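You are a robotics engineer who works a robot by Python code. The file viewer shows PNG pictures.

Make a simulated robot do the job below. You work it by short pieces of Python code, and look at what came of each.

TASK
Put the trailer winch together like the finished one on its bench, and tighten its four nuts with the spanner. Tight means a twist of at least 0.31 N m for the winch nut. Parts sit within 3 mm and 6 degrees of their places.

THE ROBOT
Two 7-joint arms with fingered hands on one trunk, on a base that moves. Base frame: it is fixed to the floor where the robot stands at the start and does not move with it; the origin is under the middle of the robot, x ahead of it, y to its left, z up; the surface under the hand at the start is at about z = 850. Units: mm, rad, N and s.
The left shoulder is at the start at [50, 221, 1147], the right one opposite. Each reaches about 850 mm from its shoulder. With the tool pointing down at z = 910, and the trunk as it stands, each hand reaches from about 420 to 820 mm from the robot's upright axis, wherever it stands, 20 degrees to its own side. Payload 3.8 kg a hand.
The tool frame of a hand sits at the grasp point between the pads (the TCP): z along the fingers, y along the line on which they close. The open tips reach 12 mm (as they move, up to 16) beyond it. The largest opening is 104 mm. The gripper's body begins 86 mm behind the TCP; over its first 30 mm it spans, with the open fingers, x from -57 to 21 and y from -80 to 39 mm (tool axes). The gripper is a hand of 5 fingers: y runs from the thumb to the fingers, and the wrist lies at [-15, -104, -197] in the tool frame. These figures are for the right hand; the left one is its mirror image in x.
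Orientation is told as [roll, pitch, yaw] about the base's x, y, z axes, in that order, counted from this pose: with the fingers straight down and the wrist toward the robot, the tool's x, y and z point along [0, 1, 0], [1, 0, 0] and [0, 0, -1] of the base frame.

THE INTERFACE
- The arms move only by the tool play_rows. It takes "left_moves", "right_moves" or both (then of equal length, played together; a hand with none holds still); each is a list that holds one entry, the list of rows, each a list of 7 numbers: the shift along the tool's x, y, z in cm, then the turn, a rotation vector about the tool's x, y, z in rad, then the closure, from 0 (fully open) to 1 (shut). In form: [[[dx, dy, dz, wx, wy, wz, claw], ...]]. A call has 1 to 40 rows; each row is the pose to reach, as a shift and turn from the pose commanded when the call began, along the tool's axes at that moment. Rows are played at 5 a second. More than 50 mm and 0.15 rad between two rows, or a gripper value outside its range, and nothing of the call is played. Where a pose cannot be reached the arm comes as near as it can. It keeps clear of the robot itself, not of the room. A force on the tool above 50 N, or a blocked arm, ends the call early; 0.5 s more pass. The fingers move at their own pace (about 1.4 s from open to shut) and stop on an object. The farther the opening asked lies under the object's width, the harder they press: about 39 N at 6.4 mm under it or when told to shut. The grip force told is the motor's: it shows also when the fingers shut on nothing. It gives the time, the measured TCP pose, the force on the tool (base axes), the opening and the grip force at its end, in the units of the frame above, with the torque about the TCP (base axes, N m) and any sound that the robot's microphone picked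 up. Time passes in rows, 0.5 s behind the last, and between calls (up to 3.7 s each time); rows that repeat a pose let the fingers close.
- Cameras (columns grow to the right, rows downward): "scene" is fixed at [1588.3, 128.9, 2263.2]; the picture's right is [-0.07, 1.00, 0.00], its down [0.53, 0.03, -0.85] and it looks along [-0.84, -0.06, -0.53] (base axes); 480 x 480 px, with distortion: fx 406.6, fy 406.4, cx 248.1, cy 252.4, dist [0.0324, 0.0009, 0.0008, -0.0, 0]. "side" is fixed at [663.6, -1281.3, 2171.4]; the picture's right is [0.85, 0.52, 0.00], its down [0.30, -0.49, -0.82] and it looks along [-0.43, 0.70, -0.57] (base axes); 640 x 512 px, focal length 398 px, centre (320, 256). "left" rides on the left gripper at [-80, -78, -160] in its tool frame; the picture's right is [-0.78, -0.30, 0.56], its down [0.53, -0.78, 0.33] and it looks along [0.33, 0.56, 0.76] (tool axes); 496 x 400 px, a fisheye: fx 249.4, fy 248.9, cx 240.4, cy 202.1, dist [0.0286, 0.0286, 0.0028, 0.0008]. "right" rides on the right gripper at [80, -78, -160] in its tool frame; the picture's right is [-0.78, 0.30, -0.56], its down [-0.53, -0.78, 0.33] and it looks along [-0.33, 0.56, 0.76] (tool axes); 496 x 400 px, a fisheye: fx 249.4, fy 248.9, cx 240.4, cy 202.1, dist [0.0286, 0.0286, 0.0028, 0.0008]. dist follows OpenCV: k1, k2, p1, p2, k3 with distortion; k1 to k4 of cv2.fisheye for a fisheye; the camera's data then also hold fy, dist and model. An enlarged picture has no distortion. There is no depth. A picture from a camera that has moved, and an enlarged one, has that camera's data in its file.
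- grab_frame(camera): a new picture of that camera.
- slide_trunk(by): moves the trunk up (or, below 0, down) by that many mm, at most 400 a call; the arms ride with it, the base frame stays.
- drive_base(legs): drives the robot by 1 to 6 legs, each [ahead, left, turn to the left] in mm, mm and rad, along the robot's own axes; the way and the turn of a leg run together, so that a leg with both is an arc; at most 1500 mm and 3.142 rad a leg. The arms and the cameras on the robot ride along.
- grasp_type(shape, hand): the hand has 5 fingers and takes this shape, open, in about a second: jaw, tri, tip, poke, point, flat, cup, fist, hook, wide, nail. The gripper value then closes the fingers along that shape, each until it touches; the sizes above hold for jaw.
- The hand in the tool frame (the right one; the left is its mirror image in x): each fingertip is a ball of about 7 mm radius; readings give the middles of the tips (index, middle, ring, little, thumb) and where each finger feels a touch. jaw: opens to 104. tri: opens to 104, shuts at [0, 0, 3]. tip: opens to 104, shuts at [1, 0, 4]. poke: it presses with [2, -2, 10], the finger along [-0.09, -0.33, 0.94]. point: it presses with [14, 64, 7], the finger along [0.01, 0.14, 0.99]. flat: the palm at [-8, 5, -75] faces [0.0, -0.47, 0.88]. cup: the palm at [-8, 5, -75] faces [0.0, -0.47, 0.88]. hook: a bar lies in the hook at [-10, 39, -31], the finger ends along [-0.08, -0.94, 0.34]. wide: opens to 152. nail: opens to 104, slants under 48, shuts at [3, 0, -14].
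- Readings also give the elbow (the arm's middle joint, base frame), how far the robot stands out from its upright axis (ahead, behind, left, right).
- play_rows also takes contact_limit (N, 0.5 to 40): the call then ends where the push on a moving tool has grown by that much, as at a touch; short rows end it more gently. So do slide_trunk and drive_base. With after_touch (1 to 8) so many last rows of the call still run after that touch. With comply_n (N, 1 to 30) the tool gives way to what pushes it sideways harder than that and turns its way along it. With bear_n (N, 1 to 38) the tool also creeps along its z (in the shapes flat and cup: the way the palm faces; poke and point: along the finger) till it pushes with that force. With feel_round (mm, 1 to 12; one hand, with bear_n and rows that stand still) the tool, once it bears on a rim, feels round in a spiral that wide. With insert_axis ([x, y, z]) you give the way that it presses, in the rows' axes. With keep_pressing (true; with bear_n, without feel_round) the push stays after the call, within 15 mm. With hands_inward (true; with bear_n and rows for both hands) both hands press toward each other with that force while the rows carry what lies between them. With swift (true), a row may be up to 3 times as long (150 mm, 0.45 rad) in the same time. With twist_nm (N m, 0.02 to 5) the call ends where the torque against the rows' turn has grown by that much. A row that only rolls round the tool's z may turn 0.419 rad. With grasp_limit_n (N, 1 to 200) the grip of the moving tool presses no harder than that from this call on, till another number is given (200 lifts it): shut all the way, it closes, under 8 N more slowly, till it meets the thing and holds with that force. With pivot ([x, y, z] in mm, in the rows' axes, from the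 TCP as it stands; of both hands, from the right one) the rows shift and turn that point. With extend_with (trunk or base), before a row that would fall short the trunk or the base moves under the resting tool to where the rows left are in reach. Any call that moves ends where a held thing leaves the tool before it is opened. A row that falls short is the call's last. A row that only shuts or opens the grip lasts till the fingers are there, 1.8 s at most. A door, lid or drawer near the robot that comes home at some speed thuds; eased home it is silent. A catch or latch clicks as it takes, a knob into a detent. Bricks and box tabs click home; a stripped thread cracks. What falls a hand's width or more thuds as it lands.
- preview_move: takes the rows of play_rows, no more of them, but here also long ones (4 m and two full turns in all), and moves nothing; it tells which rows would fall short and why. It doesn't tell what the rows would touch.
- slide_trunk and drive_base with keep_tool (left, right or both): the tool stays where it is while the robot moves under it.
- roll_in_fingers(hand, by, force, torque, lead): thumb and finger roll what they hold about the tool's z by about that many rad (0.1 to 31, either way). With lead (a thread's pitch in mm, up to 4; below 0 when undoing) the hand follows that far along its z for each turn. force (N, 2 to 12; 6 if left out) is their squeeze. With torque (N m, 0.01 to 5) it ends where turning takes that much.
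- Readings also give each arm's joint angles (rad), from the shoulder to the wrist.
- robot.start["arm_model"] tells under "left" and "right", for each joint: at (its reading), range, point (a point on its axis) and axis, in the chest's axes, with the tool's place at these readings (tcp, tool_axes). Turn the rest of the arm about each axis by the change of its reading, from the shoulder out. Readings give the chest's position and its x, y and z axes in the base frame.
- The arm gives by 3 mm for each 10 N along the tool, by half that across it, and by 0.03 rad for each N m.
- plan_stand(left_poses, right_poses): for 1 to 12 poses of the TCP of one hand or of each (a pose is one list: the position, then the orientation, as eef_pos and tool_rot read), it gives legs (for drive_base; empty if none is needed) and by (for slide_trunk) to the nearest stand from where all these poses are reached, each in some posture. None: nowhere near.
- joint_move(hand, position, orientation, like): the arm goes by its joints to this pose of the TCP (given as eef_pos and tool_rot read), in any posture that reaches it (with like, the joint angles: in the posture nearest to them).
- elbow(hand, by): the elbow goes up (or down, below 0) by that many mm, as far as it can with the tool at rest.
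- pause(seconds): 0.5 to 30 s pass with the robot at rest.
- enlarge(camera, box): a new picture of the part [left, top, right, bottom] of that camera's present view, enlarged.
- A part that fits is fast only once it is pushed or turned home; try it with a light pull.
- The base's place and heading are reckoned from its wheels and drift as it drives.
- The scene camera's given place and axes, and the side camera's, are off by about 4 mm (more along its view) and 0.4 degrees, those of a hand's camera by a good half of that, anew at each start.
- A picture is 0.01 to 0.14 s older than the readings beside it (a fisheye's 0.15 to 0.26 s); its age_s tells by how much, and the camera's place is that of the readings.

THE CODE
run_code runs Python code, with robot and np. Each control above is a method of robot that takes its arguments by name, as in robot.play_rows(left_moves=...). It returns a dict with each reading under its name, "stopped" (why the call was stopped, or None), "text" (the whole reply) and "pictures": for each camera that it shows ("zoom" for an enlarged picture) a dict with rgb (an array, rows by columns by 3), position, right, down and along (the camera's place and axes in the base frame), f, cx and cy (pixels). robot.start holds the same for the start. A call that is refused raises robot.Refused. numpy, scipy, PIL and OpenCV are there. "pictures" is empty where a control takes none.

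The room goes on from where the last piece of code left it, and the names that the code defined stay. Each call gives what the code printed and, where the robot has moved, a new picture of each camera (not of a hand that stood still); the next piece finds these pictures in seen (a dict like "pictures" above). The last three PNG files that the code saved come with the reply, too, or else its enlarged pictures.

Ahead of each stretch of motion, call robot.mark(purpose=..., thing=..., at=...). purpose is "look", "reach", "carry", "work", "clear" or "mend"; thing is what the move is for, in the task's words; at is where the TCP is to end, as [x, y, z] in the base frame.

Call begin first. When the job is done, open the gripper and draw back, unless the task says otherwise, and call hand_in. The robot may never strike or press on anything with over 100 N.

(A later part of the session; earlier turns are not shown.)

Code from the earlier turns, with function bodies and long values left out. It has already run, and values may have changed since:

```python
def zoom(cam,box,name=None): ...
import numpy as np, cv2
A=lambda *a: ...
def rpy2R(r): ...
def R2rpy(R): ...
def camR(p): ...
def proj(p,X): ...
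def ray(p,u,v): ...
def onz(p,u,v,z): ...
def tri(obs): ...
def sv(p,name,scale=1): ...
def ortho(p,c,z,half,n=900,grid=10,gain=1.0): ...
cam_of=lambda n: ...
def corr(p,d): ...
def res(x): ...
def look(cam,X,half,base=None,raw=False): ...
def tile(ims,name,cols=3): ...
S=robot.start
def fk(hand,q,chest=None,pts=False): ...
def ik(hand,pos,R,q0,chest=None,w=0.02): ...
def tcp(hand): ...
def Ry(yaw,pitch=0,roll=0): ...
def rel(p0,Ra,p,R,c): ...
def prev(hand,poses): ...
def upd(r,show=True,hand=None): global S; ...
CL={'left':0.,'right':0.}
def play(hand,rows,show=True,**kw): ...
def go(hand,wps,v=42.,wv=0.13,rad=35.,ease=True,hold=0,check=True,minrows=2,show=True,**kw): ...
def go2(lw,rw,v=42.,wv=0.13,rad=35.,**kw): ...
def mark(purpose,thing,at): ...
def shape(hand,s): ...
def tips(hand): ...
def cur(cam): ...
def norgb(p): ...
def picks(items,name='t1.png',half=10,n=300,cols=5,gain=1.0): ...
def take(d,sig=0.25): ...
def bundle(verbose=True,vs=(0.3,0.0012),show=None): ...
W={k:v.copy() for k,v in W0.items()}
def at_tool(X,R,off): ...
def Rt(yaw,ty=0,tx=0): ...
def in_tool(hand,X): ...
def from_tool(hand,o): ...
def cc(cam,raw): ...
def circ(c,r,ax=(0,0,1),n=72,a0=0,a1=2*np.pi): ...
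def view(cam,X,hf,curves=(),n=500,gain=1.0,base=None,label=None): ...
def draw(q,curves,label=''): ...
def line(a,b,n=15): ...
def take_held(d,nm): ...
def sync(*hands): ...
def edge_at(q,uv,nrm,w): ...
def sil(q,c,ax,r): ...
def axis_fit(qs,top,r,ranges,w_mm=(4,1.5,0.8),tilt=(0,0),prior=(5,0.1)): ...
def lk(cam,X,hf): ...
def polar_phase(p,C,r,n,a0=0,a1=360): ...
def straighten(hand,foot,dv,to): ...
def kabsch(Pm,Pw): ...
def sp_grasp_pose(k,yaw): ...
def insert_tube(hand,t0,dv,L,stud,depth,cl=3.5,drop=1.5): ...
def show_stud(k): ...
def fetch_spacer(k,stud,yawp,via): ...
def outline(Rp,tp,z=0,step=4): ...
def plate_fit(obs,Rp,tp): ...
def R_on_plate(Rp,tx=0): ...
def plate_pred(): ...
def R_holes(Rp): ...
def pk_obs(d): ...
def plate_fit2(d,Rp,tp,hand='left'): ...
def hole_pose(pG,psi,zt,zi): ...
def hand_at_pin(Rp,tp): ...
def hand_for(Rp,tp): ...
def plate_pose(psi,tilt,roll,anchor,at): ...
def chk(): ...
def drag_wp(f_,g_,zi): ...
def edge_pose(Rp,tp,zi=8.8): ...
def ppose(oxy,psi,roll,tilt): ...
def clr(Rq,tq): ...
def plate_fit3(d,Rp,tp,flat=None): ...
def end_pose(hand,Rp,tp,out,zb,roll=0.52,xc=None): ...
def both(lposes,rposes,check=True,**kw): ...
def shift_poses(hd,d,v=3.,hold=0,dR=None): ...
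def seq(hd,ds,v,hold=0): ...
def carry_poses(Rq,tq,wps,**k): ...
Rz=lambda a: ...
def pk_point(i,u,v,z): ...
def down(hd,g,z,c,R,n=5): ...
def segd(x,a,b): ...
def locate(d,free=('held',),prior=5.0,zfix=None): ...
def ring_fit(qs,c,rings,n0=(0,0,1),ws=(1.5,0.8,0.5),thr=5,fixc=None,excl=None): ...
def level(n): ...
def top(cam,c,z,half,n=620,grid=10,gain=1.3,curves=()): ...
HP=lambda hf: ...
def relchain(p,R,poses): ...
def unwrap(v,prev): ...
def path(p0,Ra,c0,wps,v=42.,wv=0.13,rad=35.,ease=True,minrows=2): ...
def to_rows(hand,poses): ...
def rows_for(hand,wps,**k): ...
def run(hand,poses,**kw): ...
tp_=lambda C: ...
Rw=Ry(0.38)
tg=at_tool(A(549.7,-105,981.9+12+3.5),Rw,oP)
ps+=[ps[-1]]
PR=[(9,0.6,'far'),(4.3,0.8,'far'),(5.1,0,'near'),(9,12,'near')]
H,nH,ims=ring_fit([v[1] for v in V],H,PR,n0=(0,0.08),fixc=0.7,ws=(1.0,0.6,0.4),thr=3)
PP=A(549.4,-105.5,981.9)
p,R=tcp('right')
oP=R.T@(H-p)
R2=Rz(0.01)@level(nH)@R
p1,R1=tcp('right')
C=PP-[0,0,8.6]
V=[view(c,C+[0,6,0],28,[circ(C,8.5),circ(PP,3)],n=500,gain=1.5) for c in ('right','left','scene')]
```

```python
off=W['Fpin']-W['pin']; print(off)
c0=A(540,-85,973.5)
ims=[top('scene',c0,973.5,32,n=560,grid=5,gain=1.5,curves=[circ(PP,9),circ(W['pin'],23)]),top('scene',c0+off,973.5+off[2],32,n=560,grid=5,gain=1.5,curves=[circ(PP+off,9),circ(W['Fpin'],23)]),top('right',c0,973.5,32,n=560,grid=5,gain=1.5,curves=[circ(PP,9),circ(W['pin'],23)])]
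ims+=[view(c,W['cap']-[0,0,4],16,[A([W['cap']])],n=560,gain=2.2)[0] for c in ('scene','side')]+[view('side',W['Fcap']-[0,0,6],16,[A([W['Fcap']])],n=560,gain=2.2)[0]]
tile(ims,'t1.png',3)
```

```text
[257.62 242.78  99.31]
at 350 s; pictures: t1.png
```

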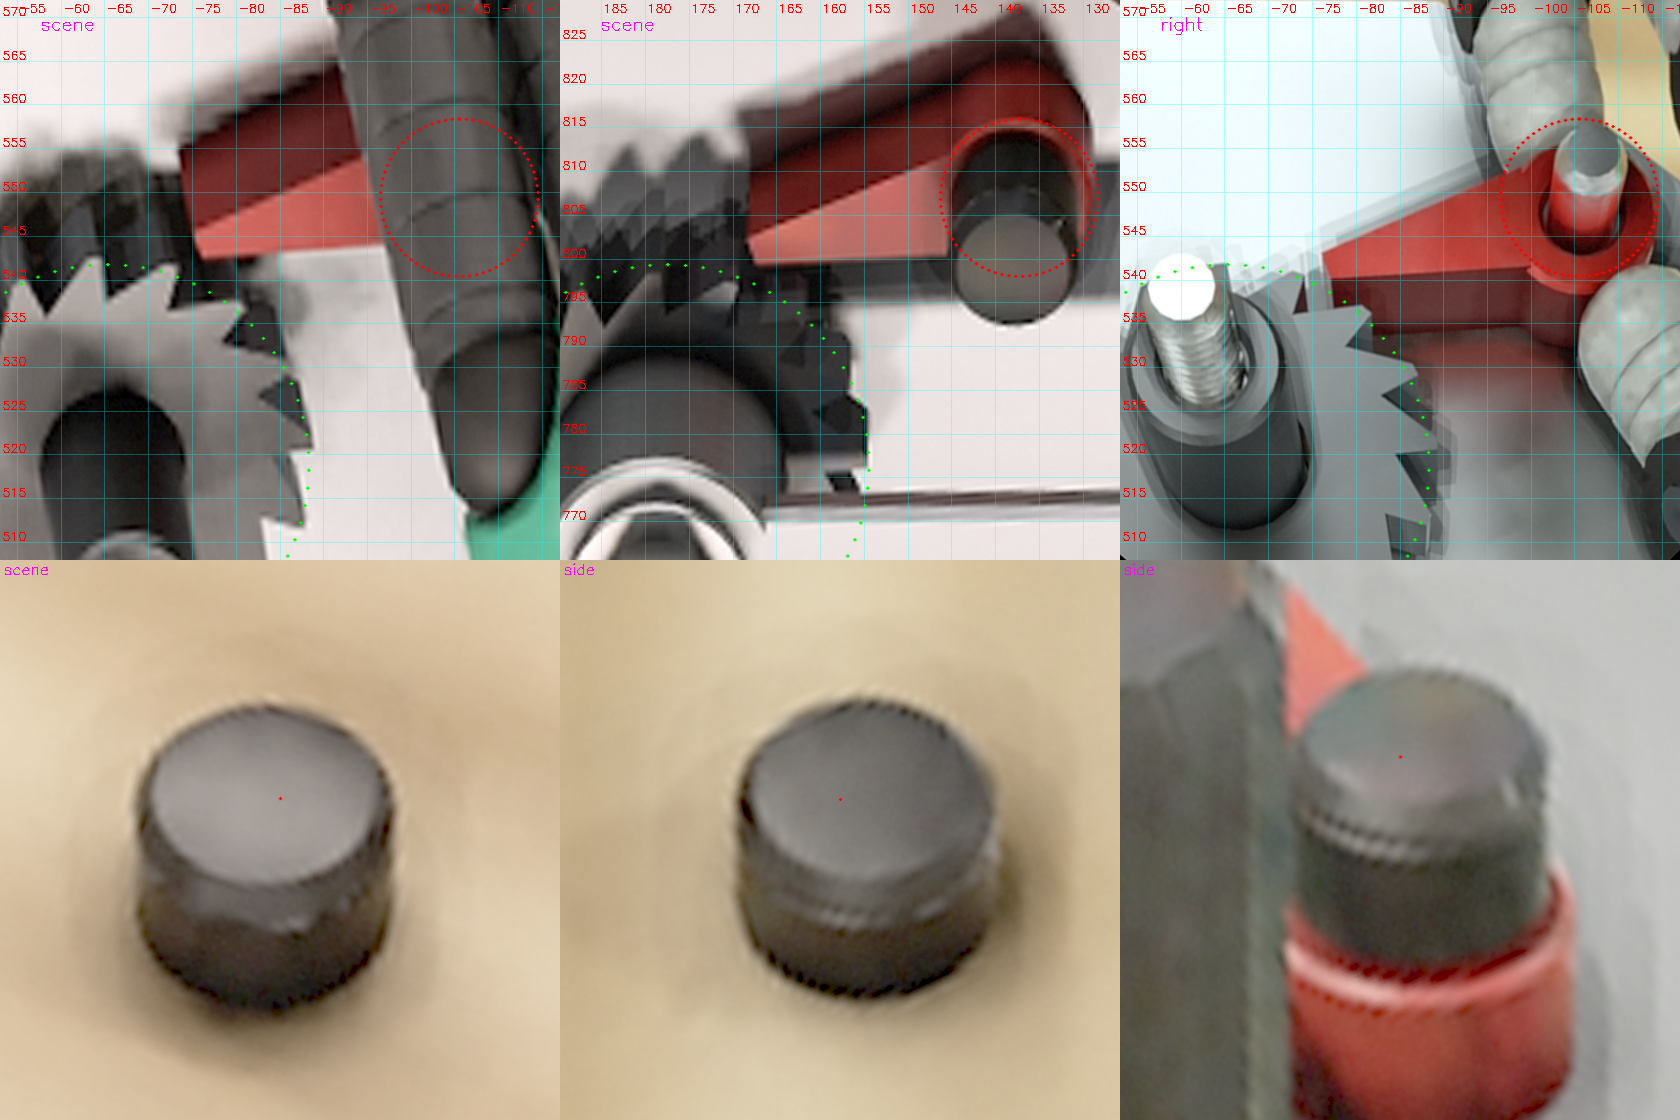

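```python
p,R=tcp('right'); c=1-25/104; CP=A(650.8,-330.8,859.8); Rw=Ry(-0.15)
g=at_tool(CP,Rw,[3.0,-0.5,0]); g[2]=864
mark('clear','pawl',p+[0,0,30])
ps=[(p+[0,0,0.5],R,c),(p+[0,0,2],R,c)]
r=run('right',ps+[(p+[0,0,z],R,c) for z in (10,22)])
mark('reach','black cap',[g[0],g[1],843])
r=go('right',[(p+[10,-30,40],Ry(0.3,0,0.08),c),(g+[-10,25,65],Rw,c),(g,Rw,c)],v=36,rad=[25,35],hold=1); sync('right')
T=tips('right'); print(S['right_fingertips'],T[[0,4]])
ims=[top('right',CP,CP[2],22,grid=5,curves=[circ(CP,6.2),T[[0,4]]],n=500,gain=1.8),view('side',CP,30,[circ(CP,6.2),T],n=500,gain=1.5)[0],top('scene',c0,973.5,32,n=500,grid=5,gain=1.5,curves=[circ(PP,9),circ(W['pin'],23)])]
tile(ims,'t1.png',3)
```

```text
R t 351.8 pos [550.5, -108.4, 973.6] rot [0.153, -0.055, 0.379] F [-0.1, 0.0, 0.1] T [-0.01, 0.0, -0.02] w 25.0 gf 0.1
    right joints allow a turn about the tool's z of: [2.618, 0.0]
R t 354.4 pos [651.8, -334.4, 866.2] rot [0.003, -0.003, -0.146] F [0.2, 0.5, -0.3] T [-0.01, -0.03, 0.02] w 24.3 gf 0.0
    right joints allow a turn about the tool's z of: [0.873, 0.0]
[[2.2, 20.1, -13.3], [-9.5, -4.0, -47.0], [-25.2, -6.8, -54.6], [-35.3, -8.1, -62.1], [2.9, -19.5, -15.5]] [[ 672.54 -334.69  879.26]
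 [ 633.46 -328.24  881.38]]
at 354 s; pictures: scene, right, side, t1.png
```

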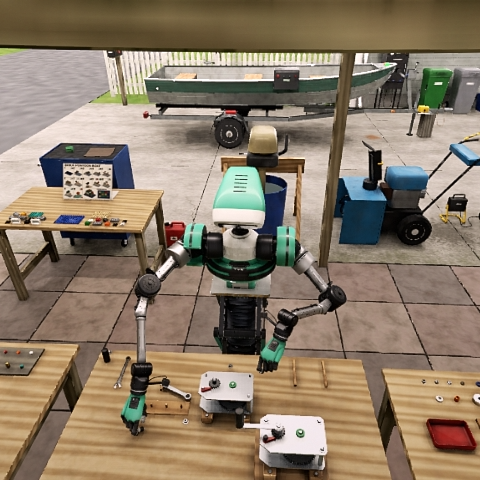

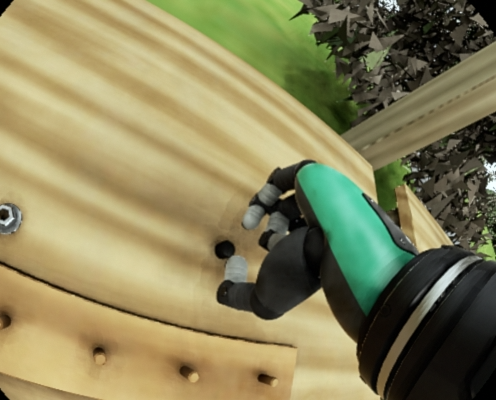

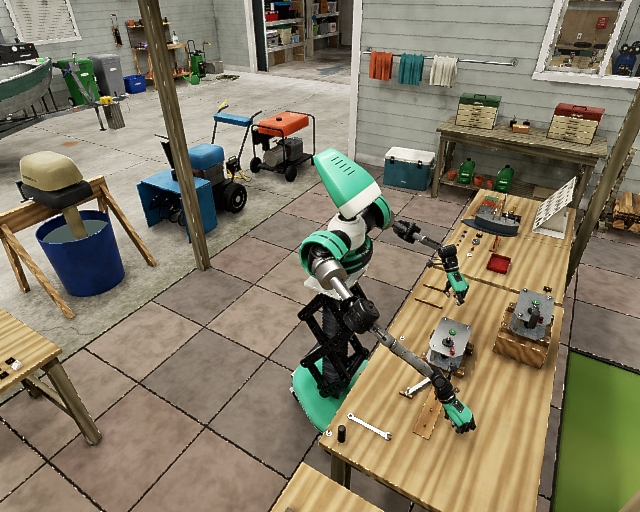

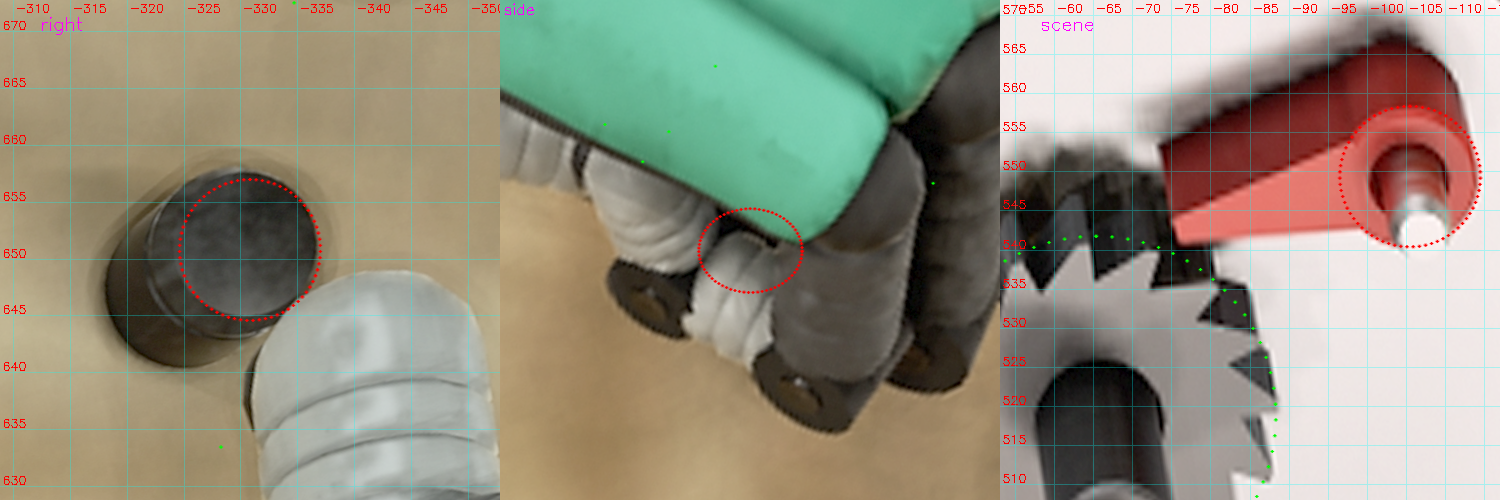

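```python
p,R=tcp('right'); H=A(651.0,-330.2,859.8)
r=go('right',[(p+[-1.8,1.0,-7],R,None),(p+[-1.8,1.0,-23.5],R,None)],v=5,rad=2,contact_limit=3); sync('right'); print(tips('right')[[0,4]])
r=play('right',[[0,0,0,0,0,0,1.0]]*4,grasp_limit_n=6); sync('right'); print(S['right_fingertips'],tips('right')[[0,4]])
T=tips('right')
ims=[top('right',H,859.8,20,grid=5,curves=[circ(H,6.2),T[[0,4]]],n=500,gain=1.7),view('right',H,22,[circ(H,6.2),T],n=500,gain=1.7)[0],view('scene',H,22,[circ(CP,6.2),T],n=500,gain=1.5)[0]]
tile(ims,'t1.png',3)
```

```text
R t 356.1 pos [651.1, -331.9, 844.5] rot [0.003, -0.004, -0.146] F [0.8, -0.3, 2.5] T [-0.01, -0.03, 0.0] w 24.7 gf 0.2
    right_touch: [[6.2, 16.1, -7.1], -, -, -, [2.2, -19.9, -7.8]] | right joints allow a turn about the tool's z of: [0.873, 0.0]
[[ 670.61 -331.12  858.03]
 [ 631.72 -326.11  859.46]]
R t 357.4 pos [651.6, -331.8, 842.7] rot [0.003, -0.004, -0.146] F [-0.1, -0.3, 2.7] T [-0.01, -0.05, -0.05] w 12.1 gf 6.1
    left_mean force: [-0.14, -0.01, 0.03] | right_mean force: [0.32, -0.07, 2.45] | right_touch: [[3.2, 10.0, -11.3], -, -, -, [3.4, -8.4, -15.7]] | right joints allow a turn about the tool's z of: [0.873, 0.0]
[[2.5, 11.8, -13.0], [-8.9, -3.8, -50.6], [-24.7, -7.7, -58.3], [-35.7, -8.4, -64.8], [3.3, -14.6, -15.7]] [[ 663.05 -330.57  855.51]
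 [ 637.03 -325.95  858.1 ]]
at 357 s; pictures: scene, right, side, t1.png
```

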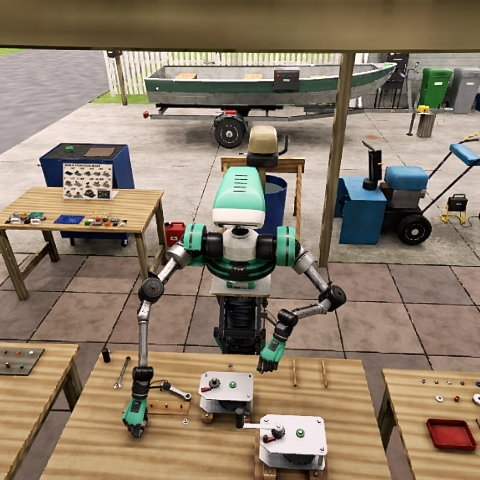

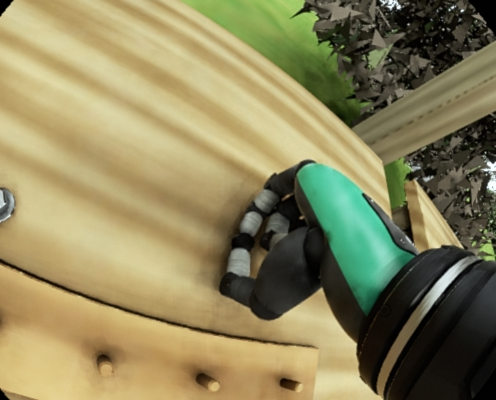

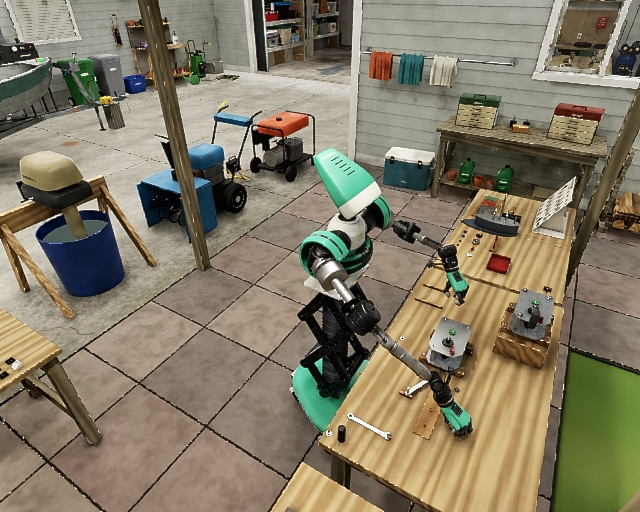

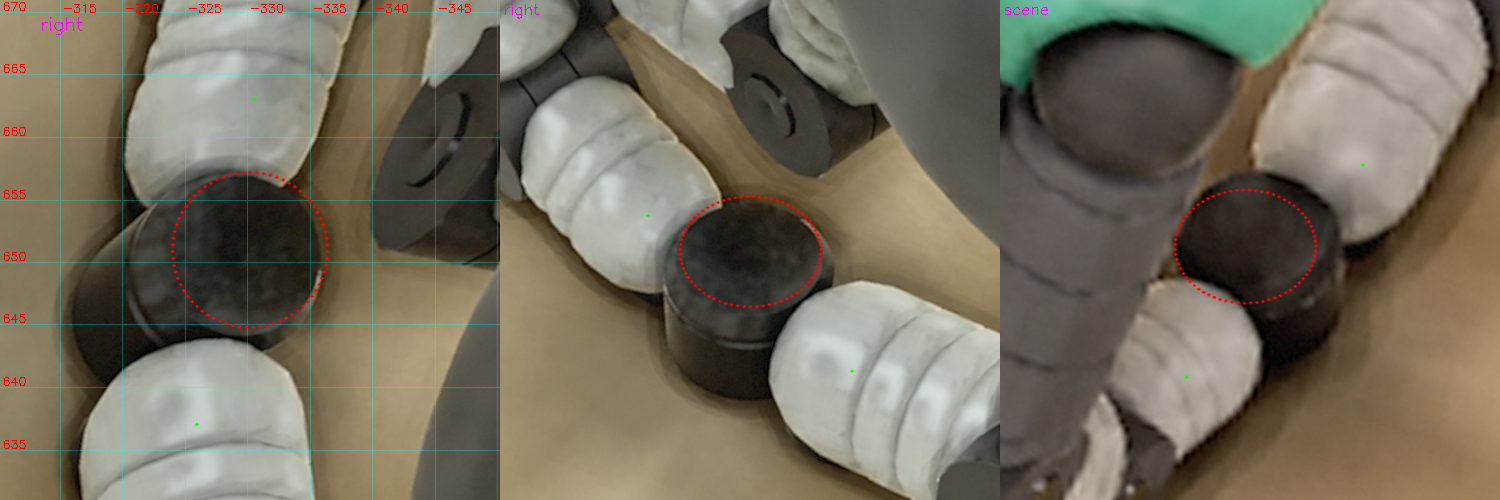

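```python
p,R=tcp('right'); oC=R.T@(A(650.8,-329.2,860.0)-p); print(oC)
Rw=Ry(0.1); tg=at_tool(PP+[0,0,14.5],Rw,oC)
mark('carry','black cap',tg-[0,0,12])
r=go('right',[(p+[0,0,40],R,None),(A(600,-220,985),Ry(0),None),(tg+[3,-10,15],Rw,None),(tg,Rw,None)],v=30,rad=[20,45,12],hold=1); sync('right')
p,R=tcp('right'); W['held']=p+R@oC; H=W['held']
V=[view(c,H-[0,0,12],22,[circ(H,6.2),circ(PP,3),circ(PP-[0,0,8.6],8.5)],n=480,gain=1.8) for c in ('right','left','scene','side')]
tile([v[0] for v in V],'t1.png',4)
```

```text
[  2.09  -0.5  -17.54]
R t 360.6 pos [550.1, -106.7, 977.5] rot [-0.004, 0.005, 0.101] F [0.4, -0.1, 0.0] T [0.04, 0.05, -0.03] w 9.5 gf 5.6
    right_touch: [[2.6, 6.5, -13.4], -, -, -, [3.1, -7.6, -15.7]] | right joints allow a turn about the tool's z of: [2.094, -0.524]
at 361 s; pictures: scene, right, side, t1.png
```

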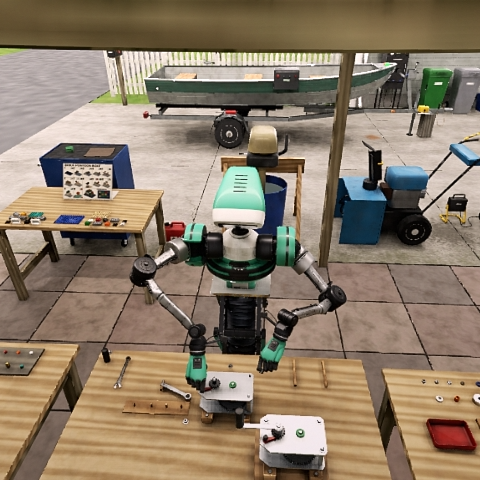

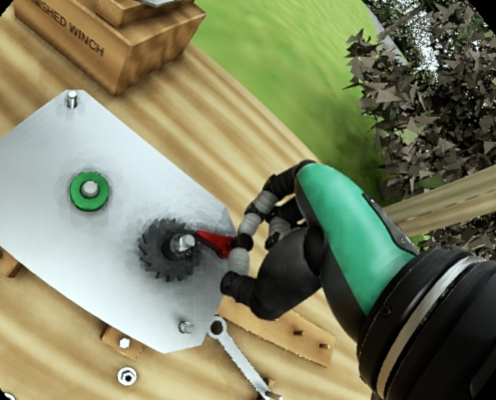

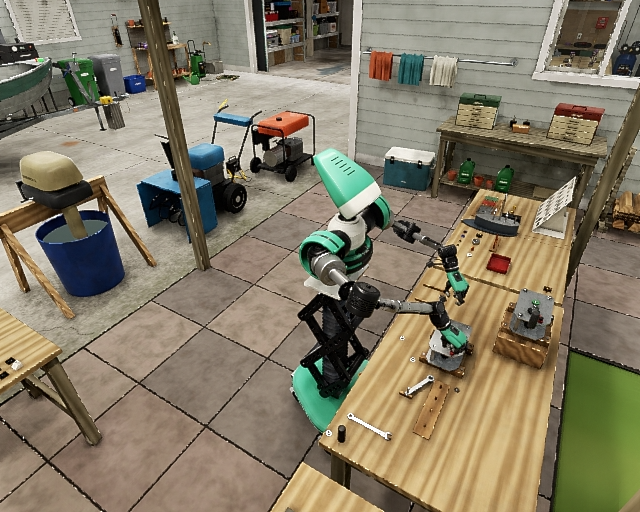

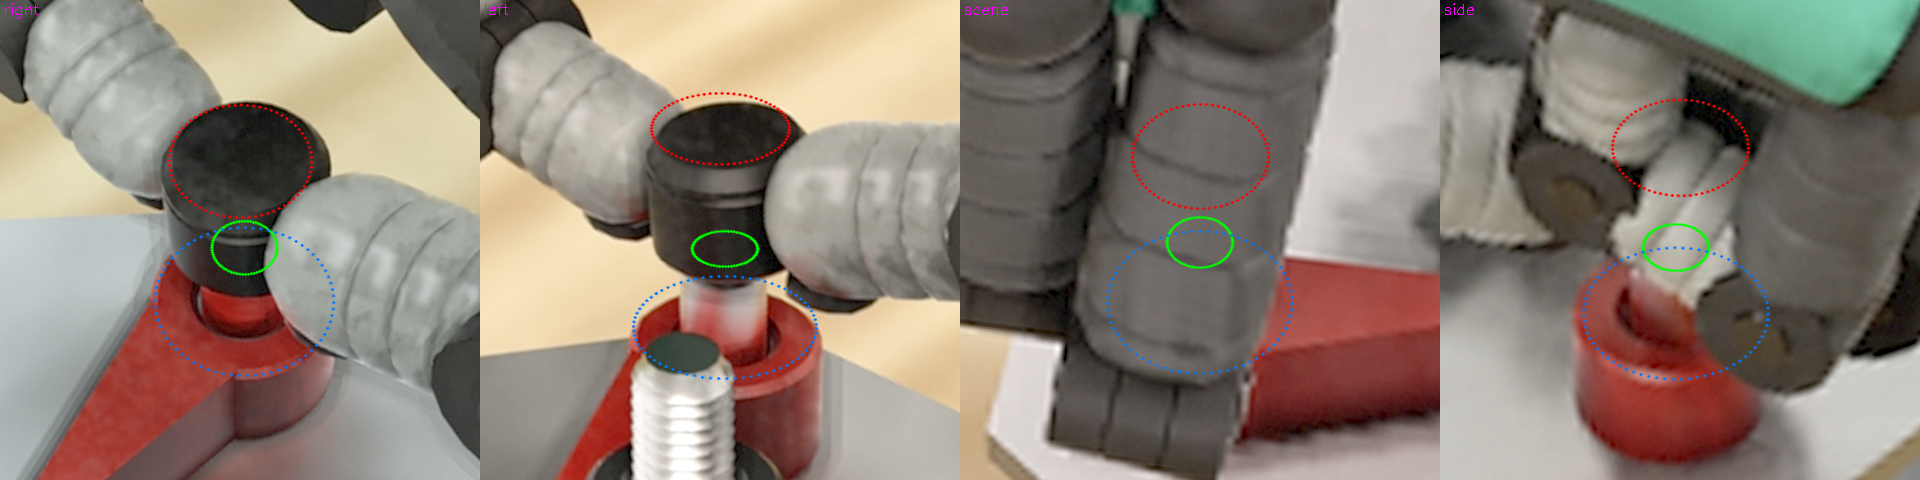

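```python
print(H,PP)
p,R=tcp('right'); d=PP-H+A(0.2,0.25,0); d[2]=0
r=go('right',[(p+d+[0,0,-0.5],R,None),(p+d+[0,0,-14],R,None)],v=3,rad=0.5,hold=1,contact_limit=3); sync('right')
p1,R1=tcp('right'); H1=p1+R1@oC; print('top now',H1)
V=[view(c,PP-[0,0,3],22,[circ(H1,6.2),circ(W['Fcap']-off,6.2),circ(PP-[0,0,8.6],8.5)],n=480,gain=1.8) for c in ('right','left','side')]
tile([v[0] for v in V],'t1.png',4)
```

```text
[ 549.81 -105.35  994.7 ] [ 549.4 -105.5  981.9]
R t 362.2 pos [551.5, -108.2, 970.2] rot [-0.004, 0.005, 0.101] F [1.1, -0.1, 1.3] T [0.0, 0.01, 0.0] w 9.9 gf 6.2
STOPPED: stopped in row 6 (right hand): the force on the tool changed by as much as was asked; the commanded pose now lies on the row's line, as far along as the tool got
    right_touch: [[2.6, 7.3, -12.1], -, -, -, [2.9, -8.1, -15.6]] | right joints allow a turn about the tool's z of: [2.094, -0.524] | stopped in row 6 (right hand): the force on the tool changed by as much as was asked; the commanded pose now lies on the row's line, as far along as the tool got
top now [ 550.27 -105.61  988.48]
at 362 s; pictures: scene, right, side, t1.png
```

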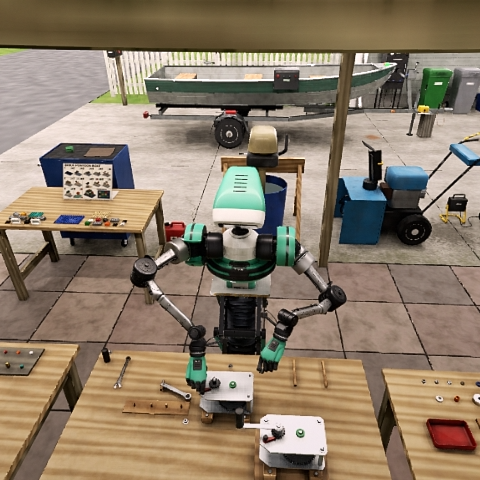

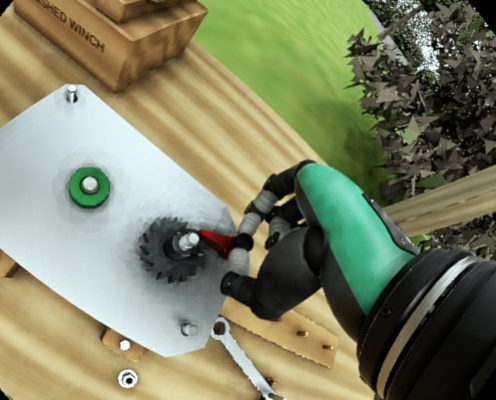

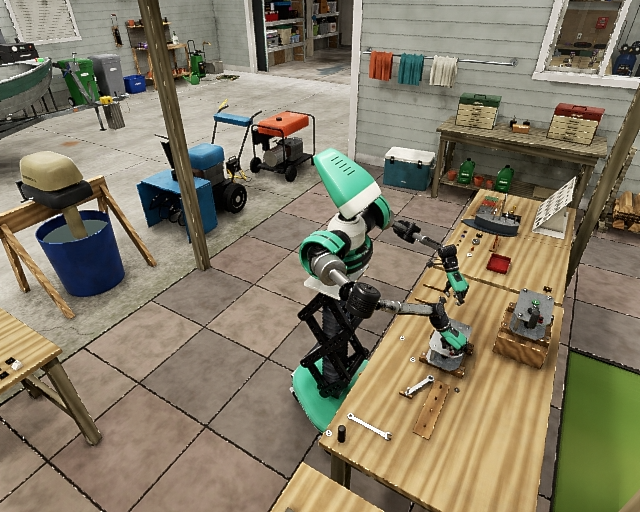

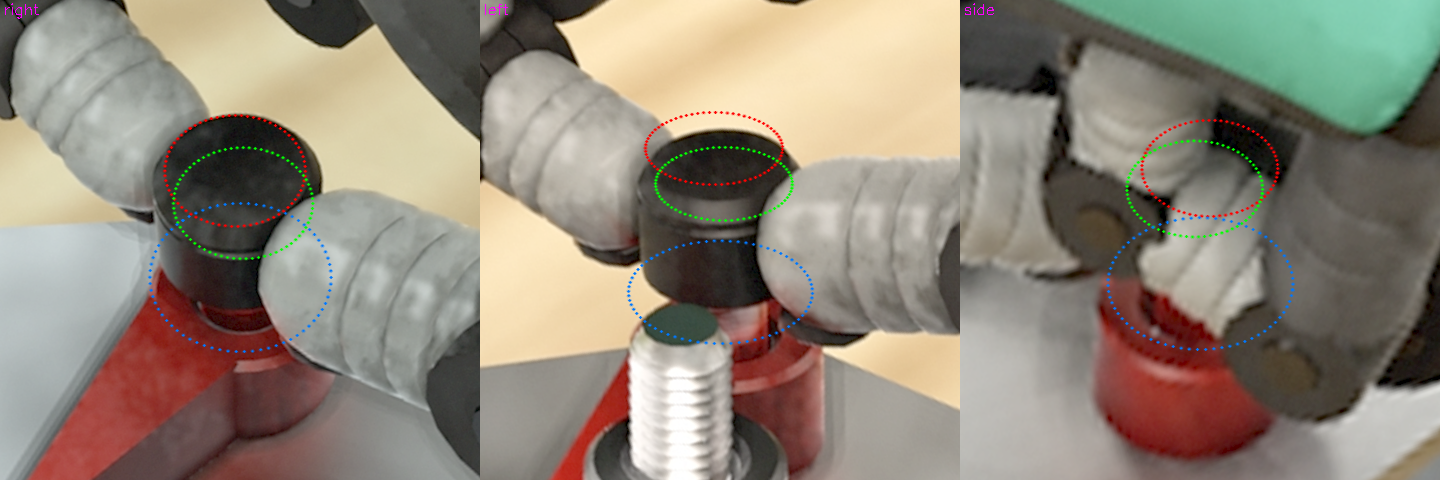

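```python
V=[view(c,PP-[0,0,2],16,[],n=620,gain=2.4) for c in ('right','left','side')]
ims=[]
for im,q in V:
    im=im.copy()
    for g_ in range(0,620,50): cv2.line(im,(g_,0),(g_,6),(255,0,0),1); cv2.line(im,(0,g_),(6,g_),(255,0,0),1)
    ims.append(im)
tile(ims,'t1.png',3)
for im,q in V: print(q['cam'],q['along'],q['right'])
```

```text
right [ 0.45 -0.38 -0.81] [-0.65 -0.76  0.  ]
left [ 0.54 -0.64 -0.55] [-0.76 -0.65  0.  ]
side [-0.07  0.7  -0.71] [ 1.   0.1 -0. ]
at 362 s; pictures: t1.png
```

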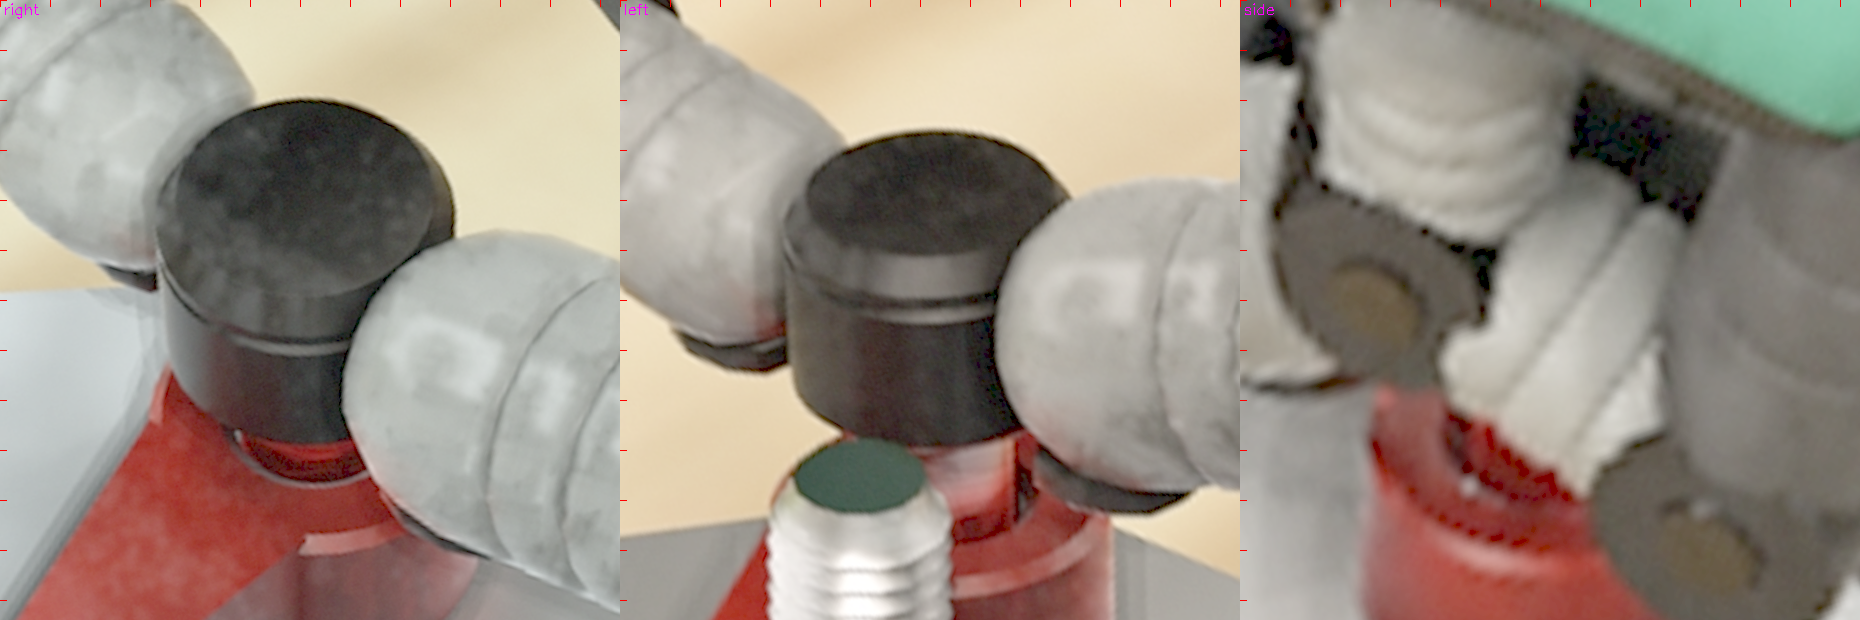

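```python
p,R=tcp('right')
mark('work','black cap',p-[0,0,8])
r=go('right',[(p+[-0.2,-0.1,-10],R,None)],v=2,hold=1,contact_limit=8,grasp_limit_n=9); sync('right')
p1,R1=tcp('right'); print('went',p1-p)
V=[view(c,PP-[0,0,2],16,[circ(W['Fcap']-off,6.2)],n=620,gain=2.2) for c in ('right','left')]
tile([v[0] for v in V],'t1.png',3)
```

```text
R t 364.2 pos [552.0, -107.5, 961.7] rot [-0.004, 0.005, 0.101] F [4.4, 1.3, 2.4] T [0.02, 0.05, -0.05] w 10.5 gf 9.2
    right_touch: [[3.1, 7.0, -13.9], -, -, -, [3.6, -7.9, -16.4]] | right joints allow a turn about the tool's z of: [2.094, -0.524]
went [  1.     0.21 -10.08]
at 364 s; pictures: scene, right, side, t1.png
```

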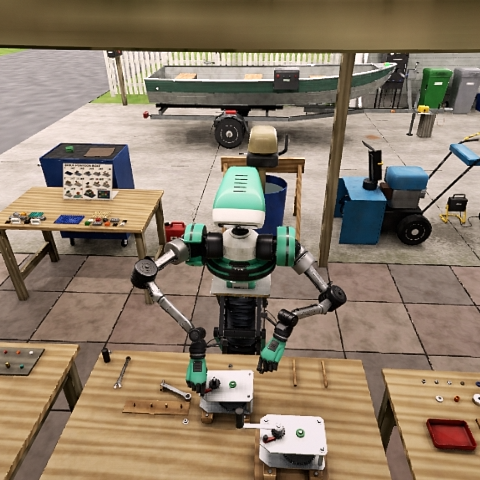

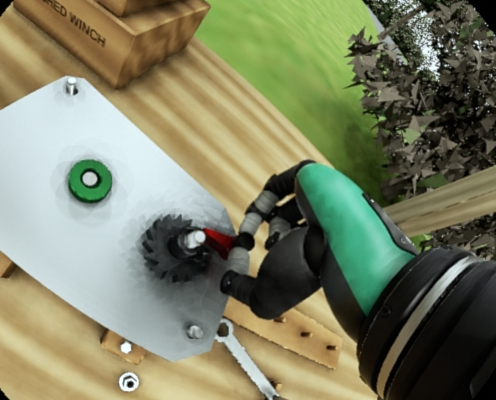

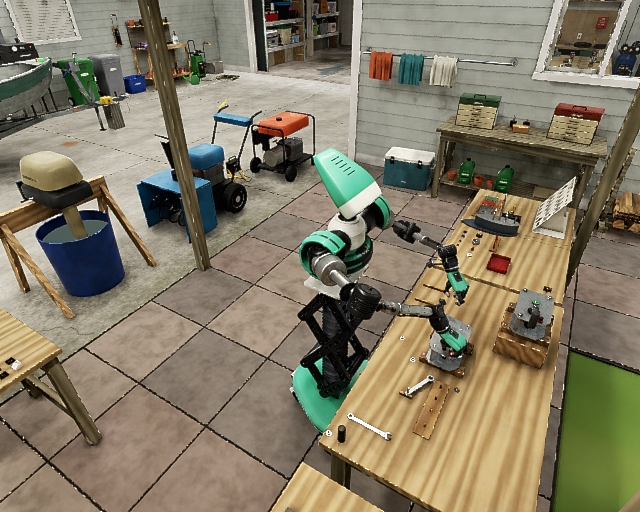

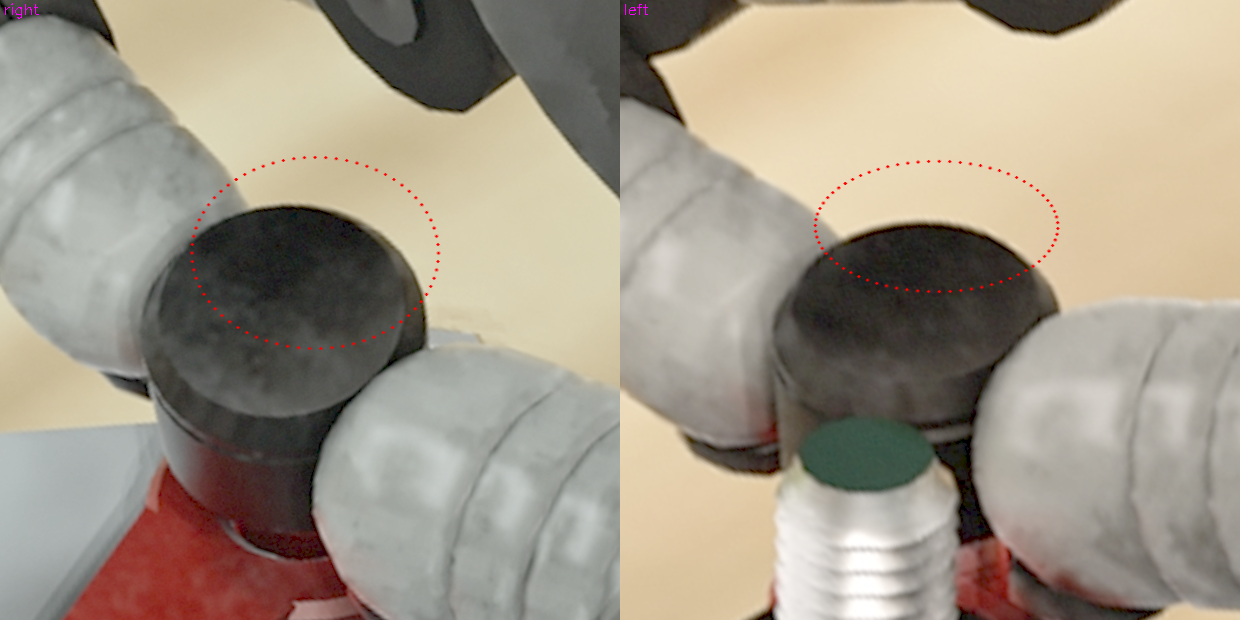

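```python
p,R=tcp('right')
mark('mend','cover plate',p+[0,0,9])
r=go('right',[(p+[-0.6,0,8.8],R,None)],v=2,hold=1); sync('right')
p1,R1=tcp('right'); print('went',p1-p)
V=[view(c,PP-[0,0,2],16,[circ(W['Fcap']-off,6.2)],n=480,gain=2.2) for c in ('right','left')]
V+=[view('scene',W['sNL']-[0,0,8],16,[circ(W['sNL']-[0,0,12.5],4.6)],n=480),view('side',A(518.1,5.5,968),22,[circ(A(518.1,5.5,969.3),13.3),circ(W['axle'],4.6)],n=480,gain=1.3)]
tile([v[0] for v in V],'t1.png',4)
```

```text
R t 365.9 pos [549.2, -106.8, 969.1] rot [-0.006, 0.007, 0.099] F [1.6, 0.5, 1.8] T [-0.02, 0.01, 0.0] w 10.4 gf 9.0
    right_touch: [[2.8, 7.7, -14.4], -, -, -, [3.3, -7.6, -16.1]] | right joints allow a turn about the tool's z of: [2.094, -0.524]
went [-2.53  0.27  8.3 ]
at 366 s; pictures: scene, right, side, t1.png
```

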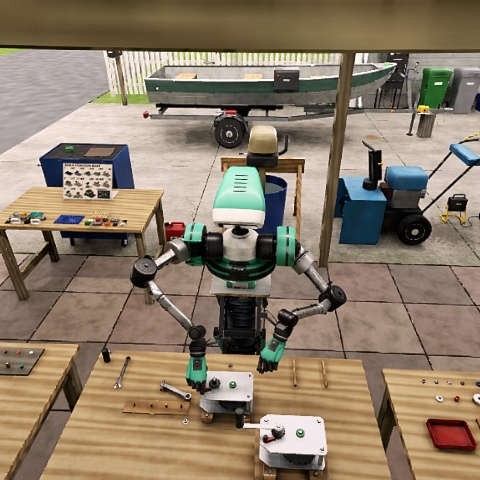

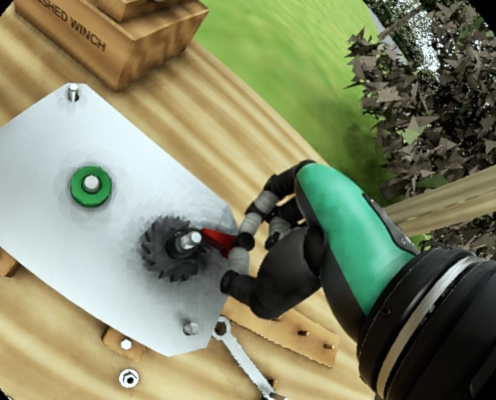

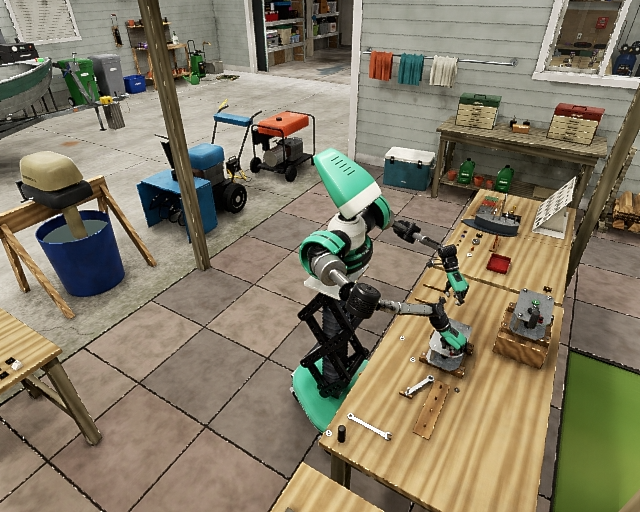

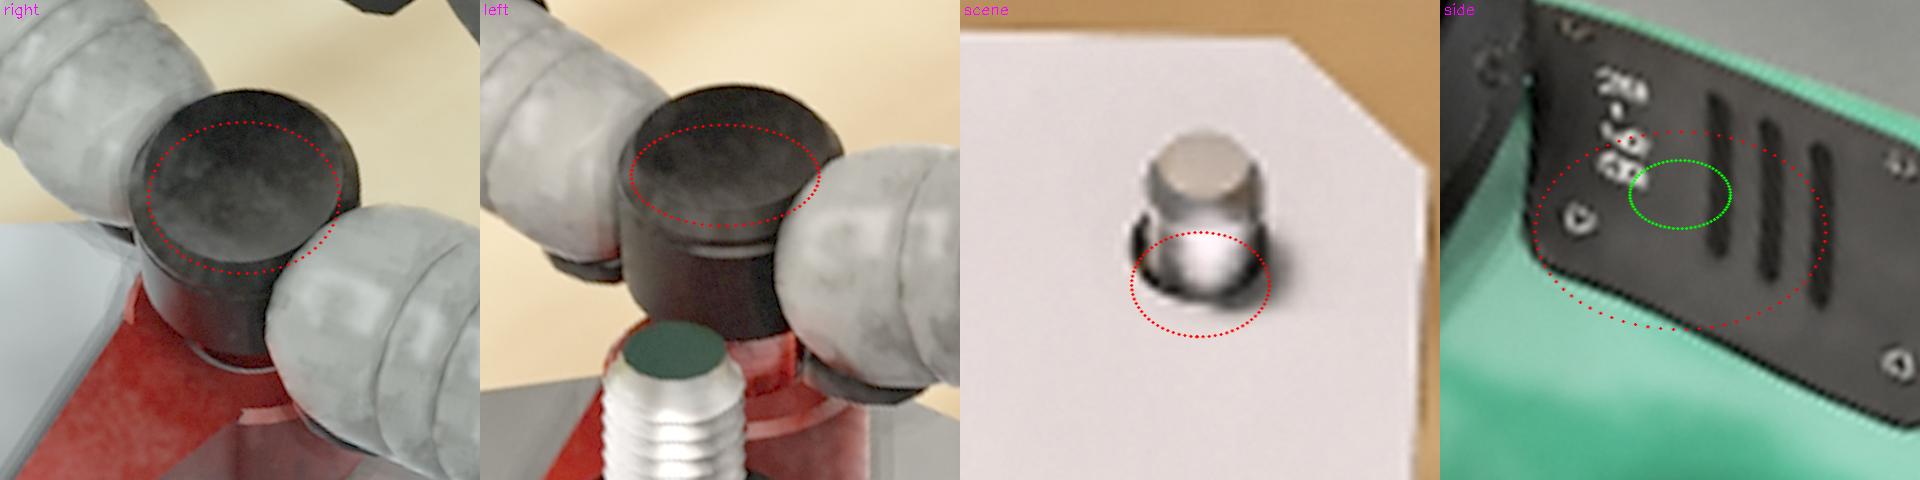

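```python
p,R=tcp('right')
r=go('right',[(p+[0,-0.3,4.5],R,None)],v=2.5); sync('right')
mark('reach','cover plate',[474,46,971])
shape('left','poke'); sync('left')
Rl=Ry(-0.6); gl=at_tool(A(473,44,961.3),Rl,[-2,-2,10])
r=go('left',[(gl+[0,8,26],Rl,None),(gl+[0,0,5],Rl,None)],v=24,rad=14,hold=1); sync()
V=[view(c,PP+[0,0,1],16,[],n=480,gain=2.2) for c in ('right',)]
V+=[view('scene',W['sNL']-[0,0,8],16,[circ(W['sNL']-[0,0,12.5],4.6)],n=480),view('right',A(518.1,5.5,968),22,[circ(A(518.1,5.5,969.3),13.3),circ(W['axle'],4.6)],n=480,gain=1.3),view('left',PP+[0,0,1],16,[],n=480,gain=2.2)]
tile([v[0] for v in V],'t1.png',4)
```

```text
R t 367.0 pos [549.1, -107.9, 972.0] rot [-0.006, 0.007, 0.099] F [0.3, -0.5, 0.4] T [0.02, 0.06, -0.02] w 10.1 gf 8.8
    right_touch: [[2.4, 6.1, -13.3], -, -, -, [2.6, -7.8, -16.0]] | right joints allow a turn about the tool's z of: [2.094, -0.524]
left poke [[-1.5, 1.1, 2.4], [9.3, -3.7, -41.5], [25.3, -7.0, -49.1], [37.9, -8.5, -54.5], [-13.1, 0.2, -38.4]] 0.1
L t 370.7 pos [476.5, 44.9, 977.3] rot [0.003, -0.002, -0.596] F [-0.3, 1.0, 0.6] T [0.03, -0.01, -0.02] w 0.1 gf 0.0
    right_touch: [[2.9, 6.4, -13.8], -, -, -, [3.7, -7.6, -15.7]] | left joints allow a turn about the tool's z of: [3.142, -1.396]
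at 371 s; pictures: scene, right, left, side, t1.png
```

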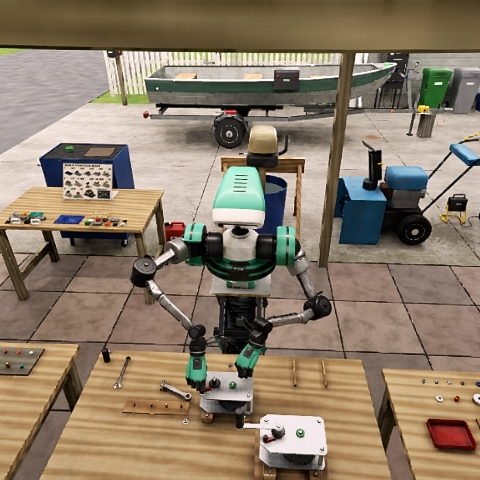

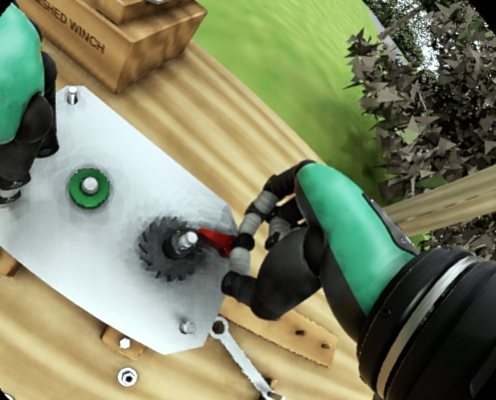

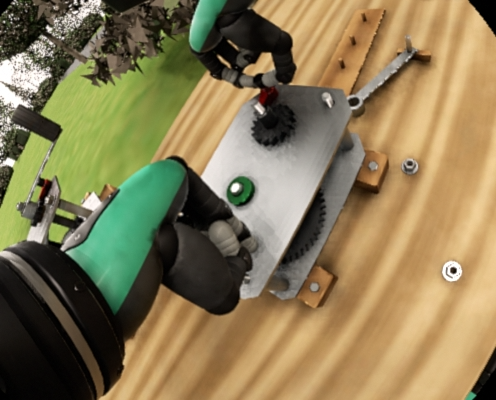

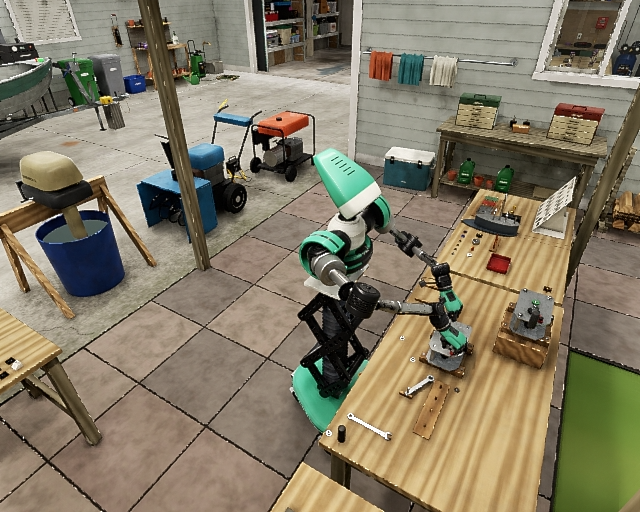

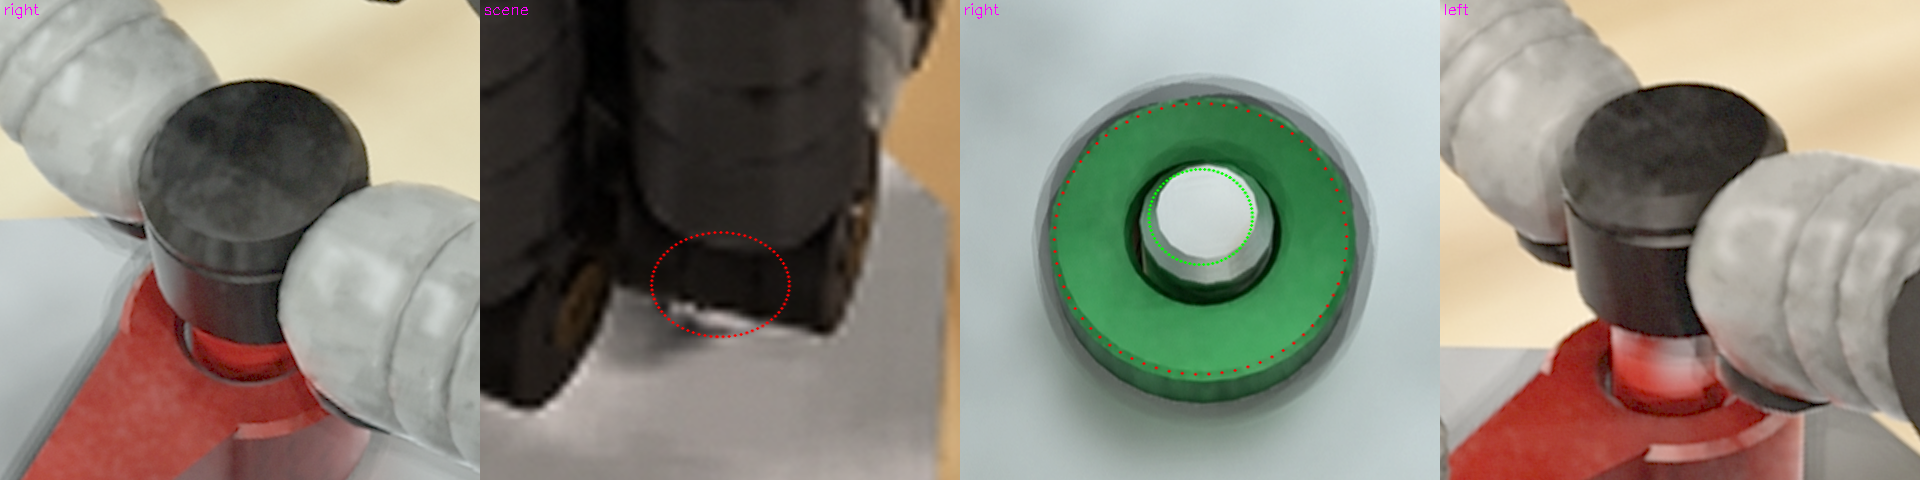

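```python
mark('work','cover plate',gl)
r=play('left',[[0,0,0.25,0,0,0,CL['left']]]+[[0,0,0.45,0,0,0,CL['left']]]*5,bear_n=16,keep_pressing=True,insert_axis=[0,0,1]); sync()
p,R=tcp('right'); W['held']=p+R@oC; W['hub']=A(548.4,-105.2,972.3)
picks([('right','held',12),('left','held',12),('right','hub',12),('left','hub',12),('right','pin',8),('right','sNR',8),('right','axle',10),('left','pin',8),('left','sNR',8),('left','axle',10)],gain=2.0,n=380)
```

```text
L t 372.4 pos [477.0, 43.9, 971.5] rot [0.001, -0.014, -0.596] F [3.1, -0.1, 16.1] T [-0.11, -0.02, -0.01] w 0.1 gf 0.1
    left_mean force: [2.91, 0.74, 16.36] | left_touch: [[-4.8, 1.1, 10.8], -, -, -, -] | right_mean force: [0.87, -0.07, 0.48] | right_touch: [[3.5, 7.1, -14.0], -, -, -, [2.6, -7.4, -15.7]] | left joints allow a turn about the tool's z of: [3.142, -1.571]
at 372 s; pictures: scene, left, side, t1.png
```

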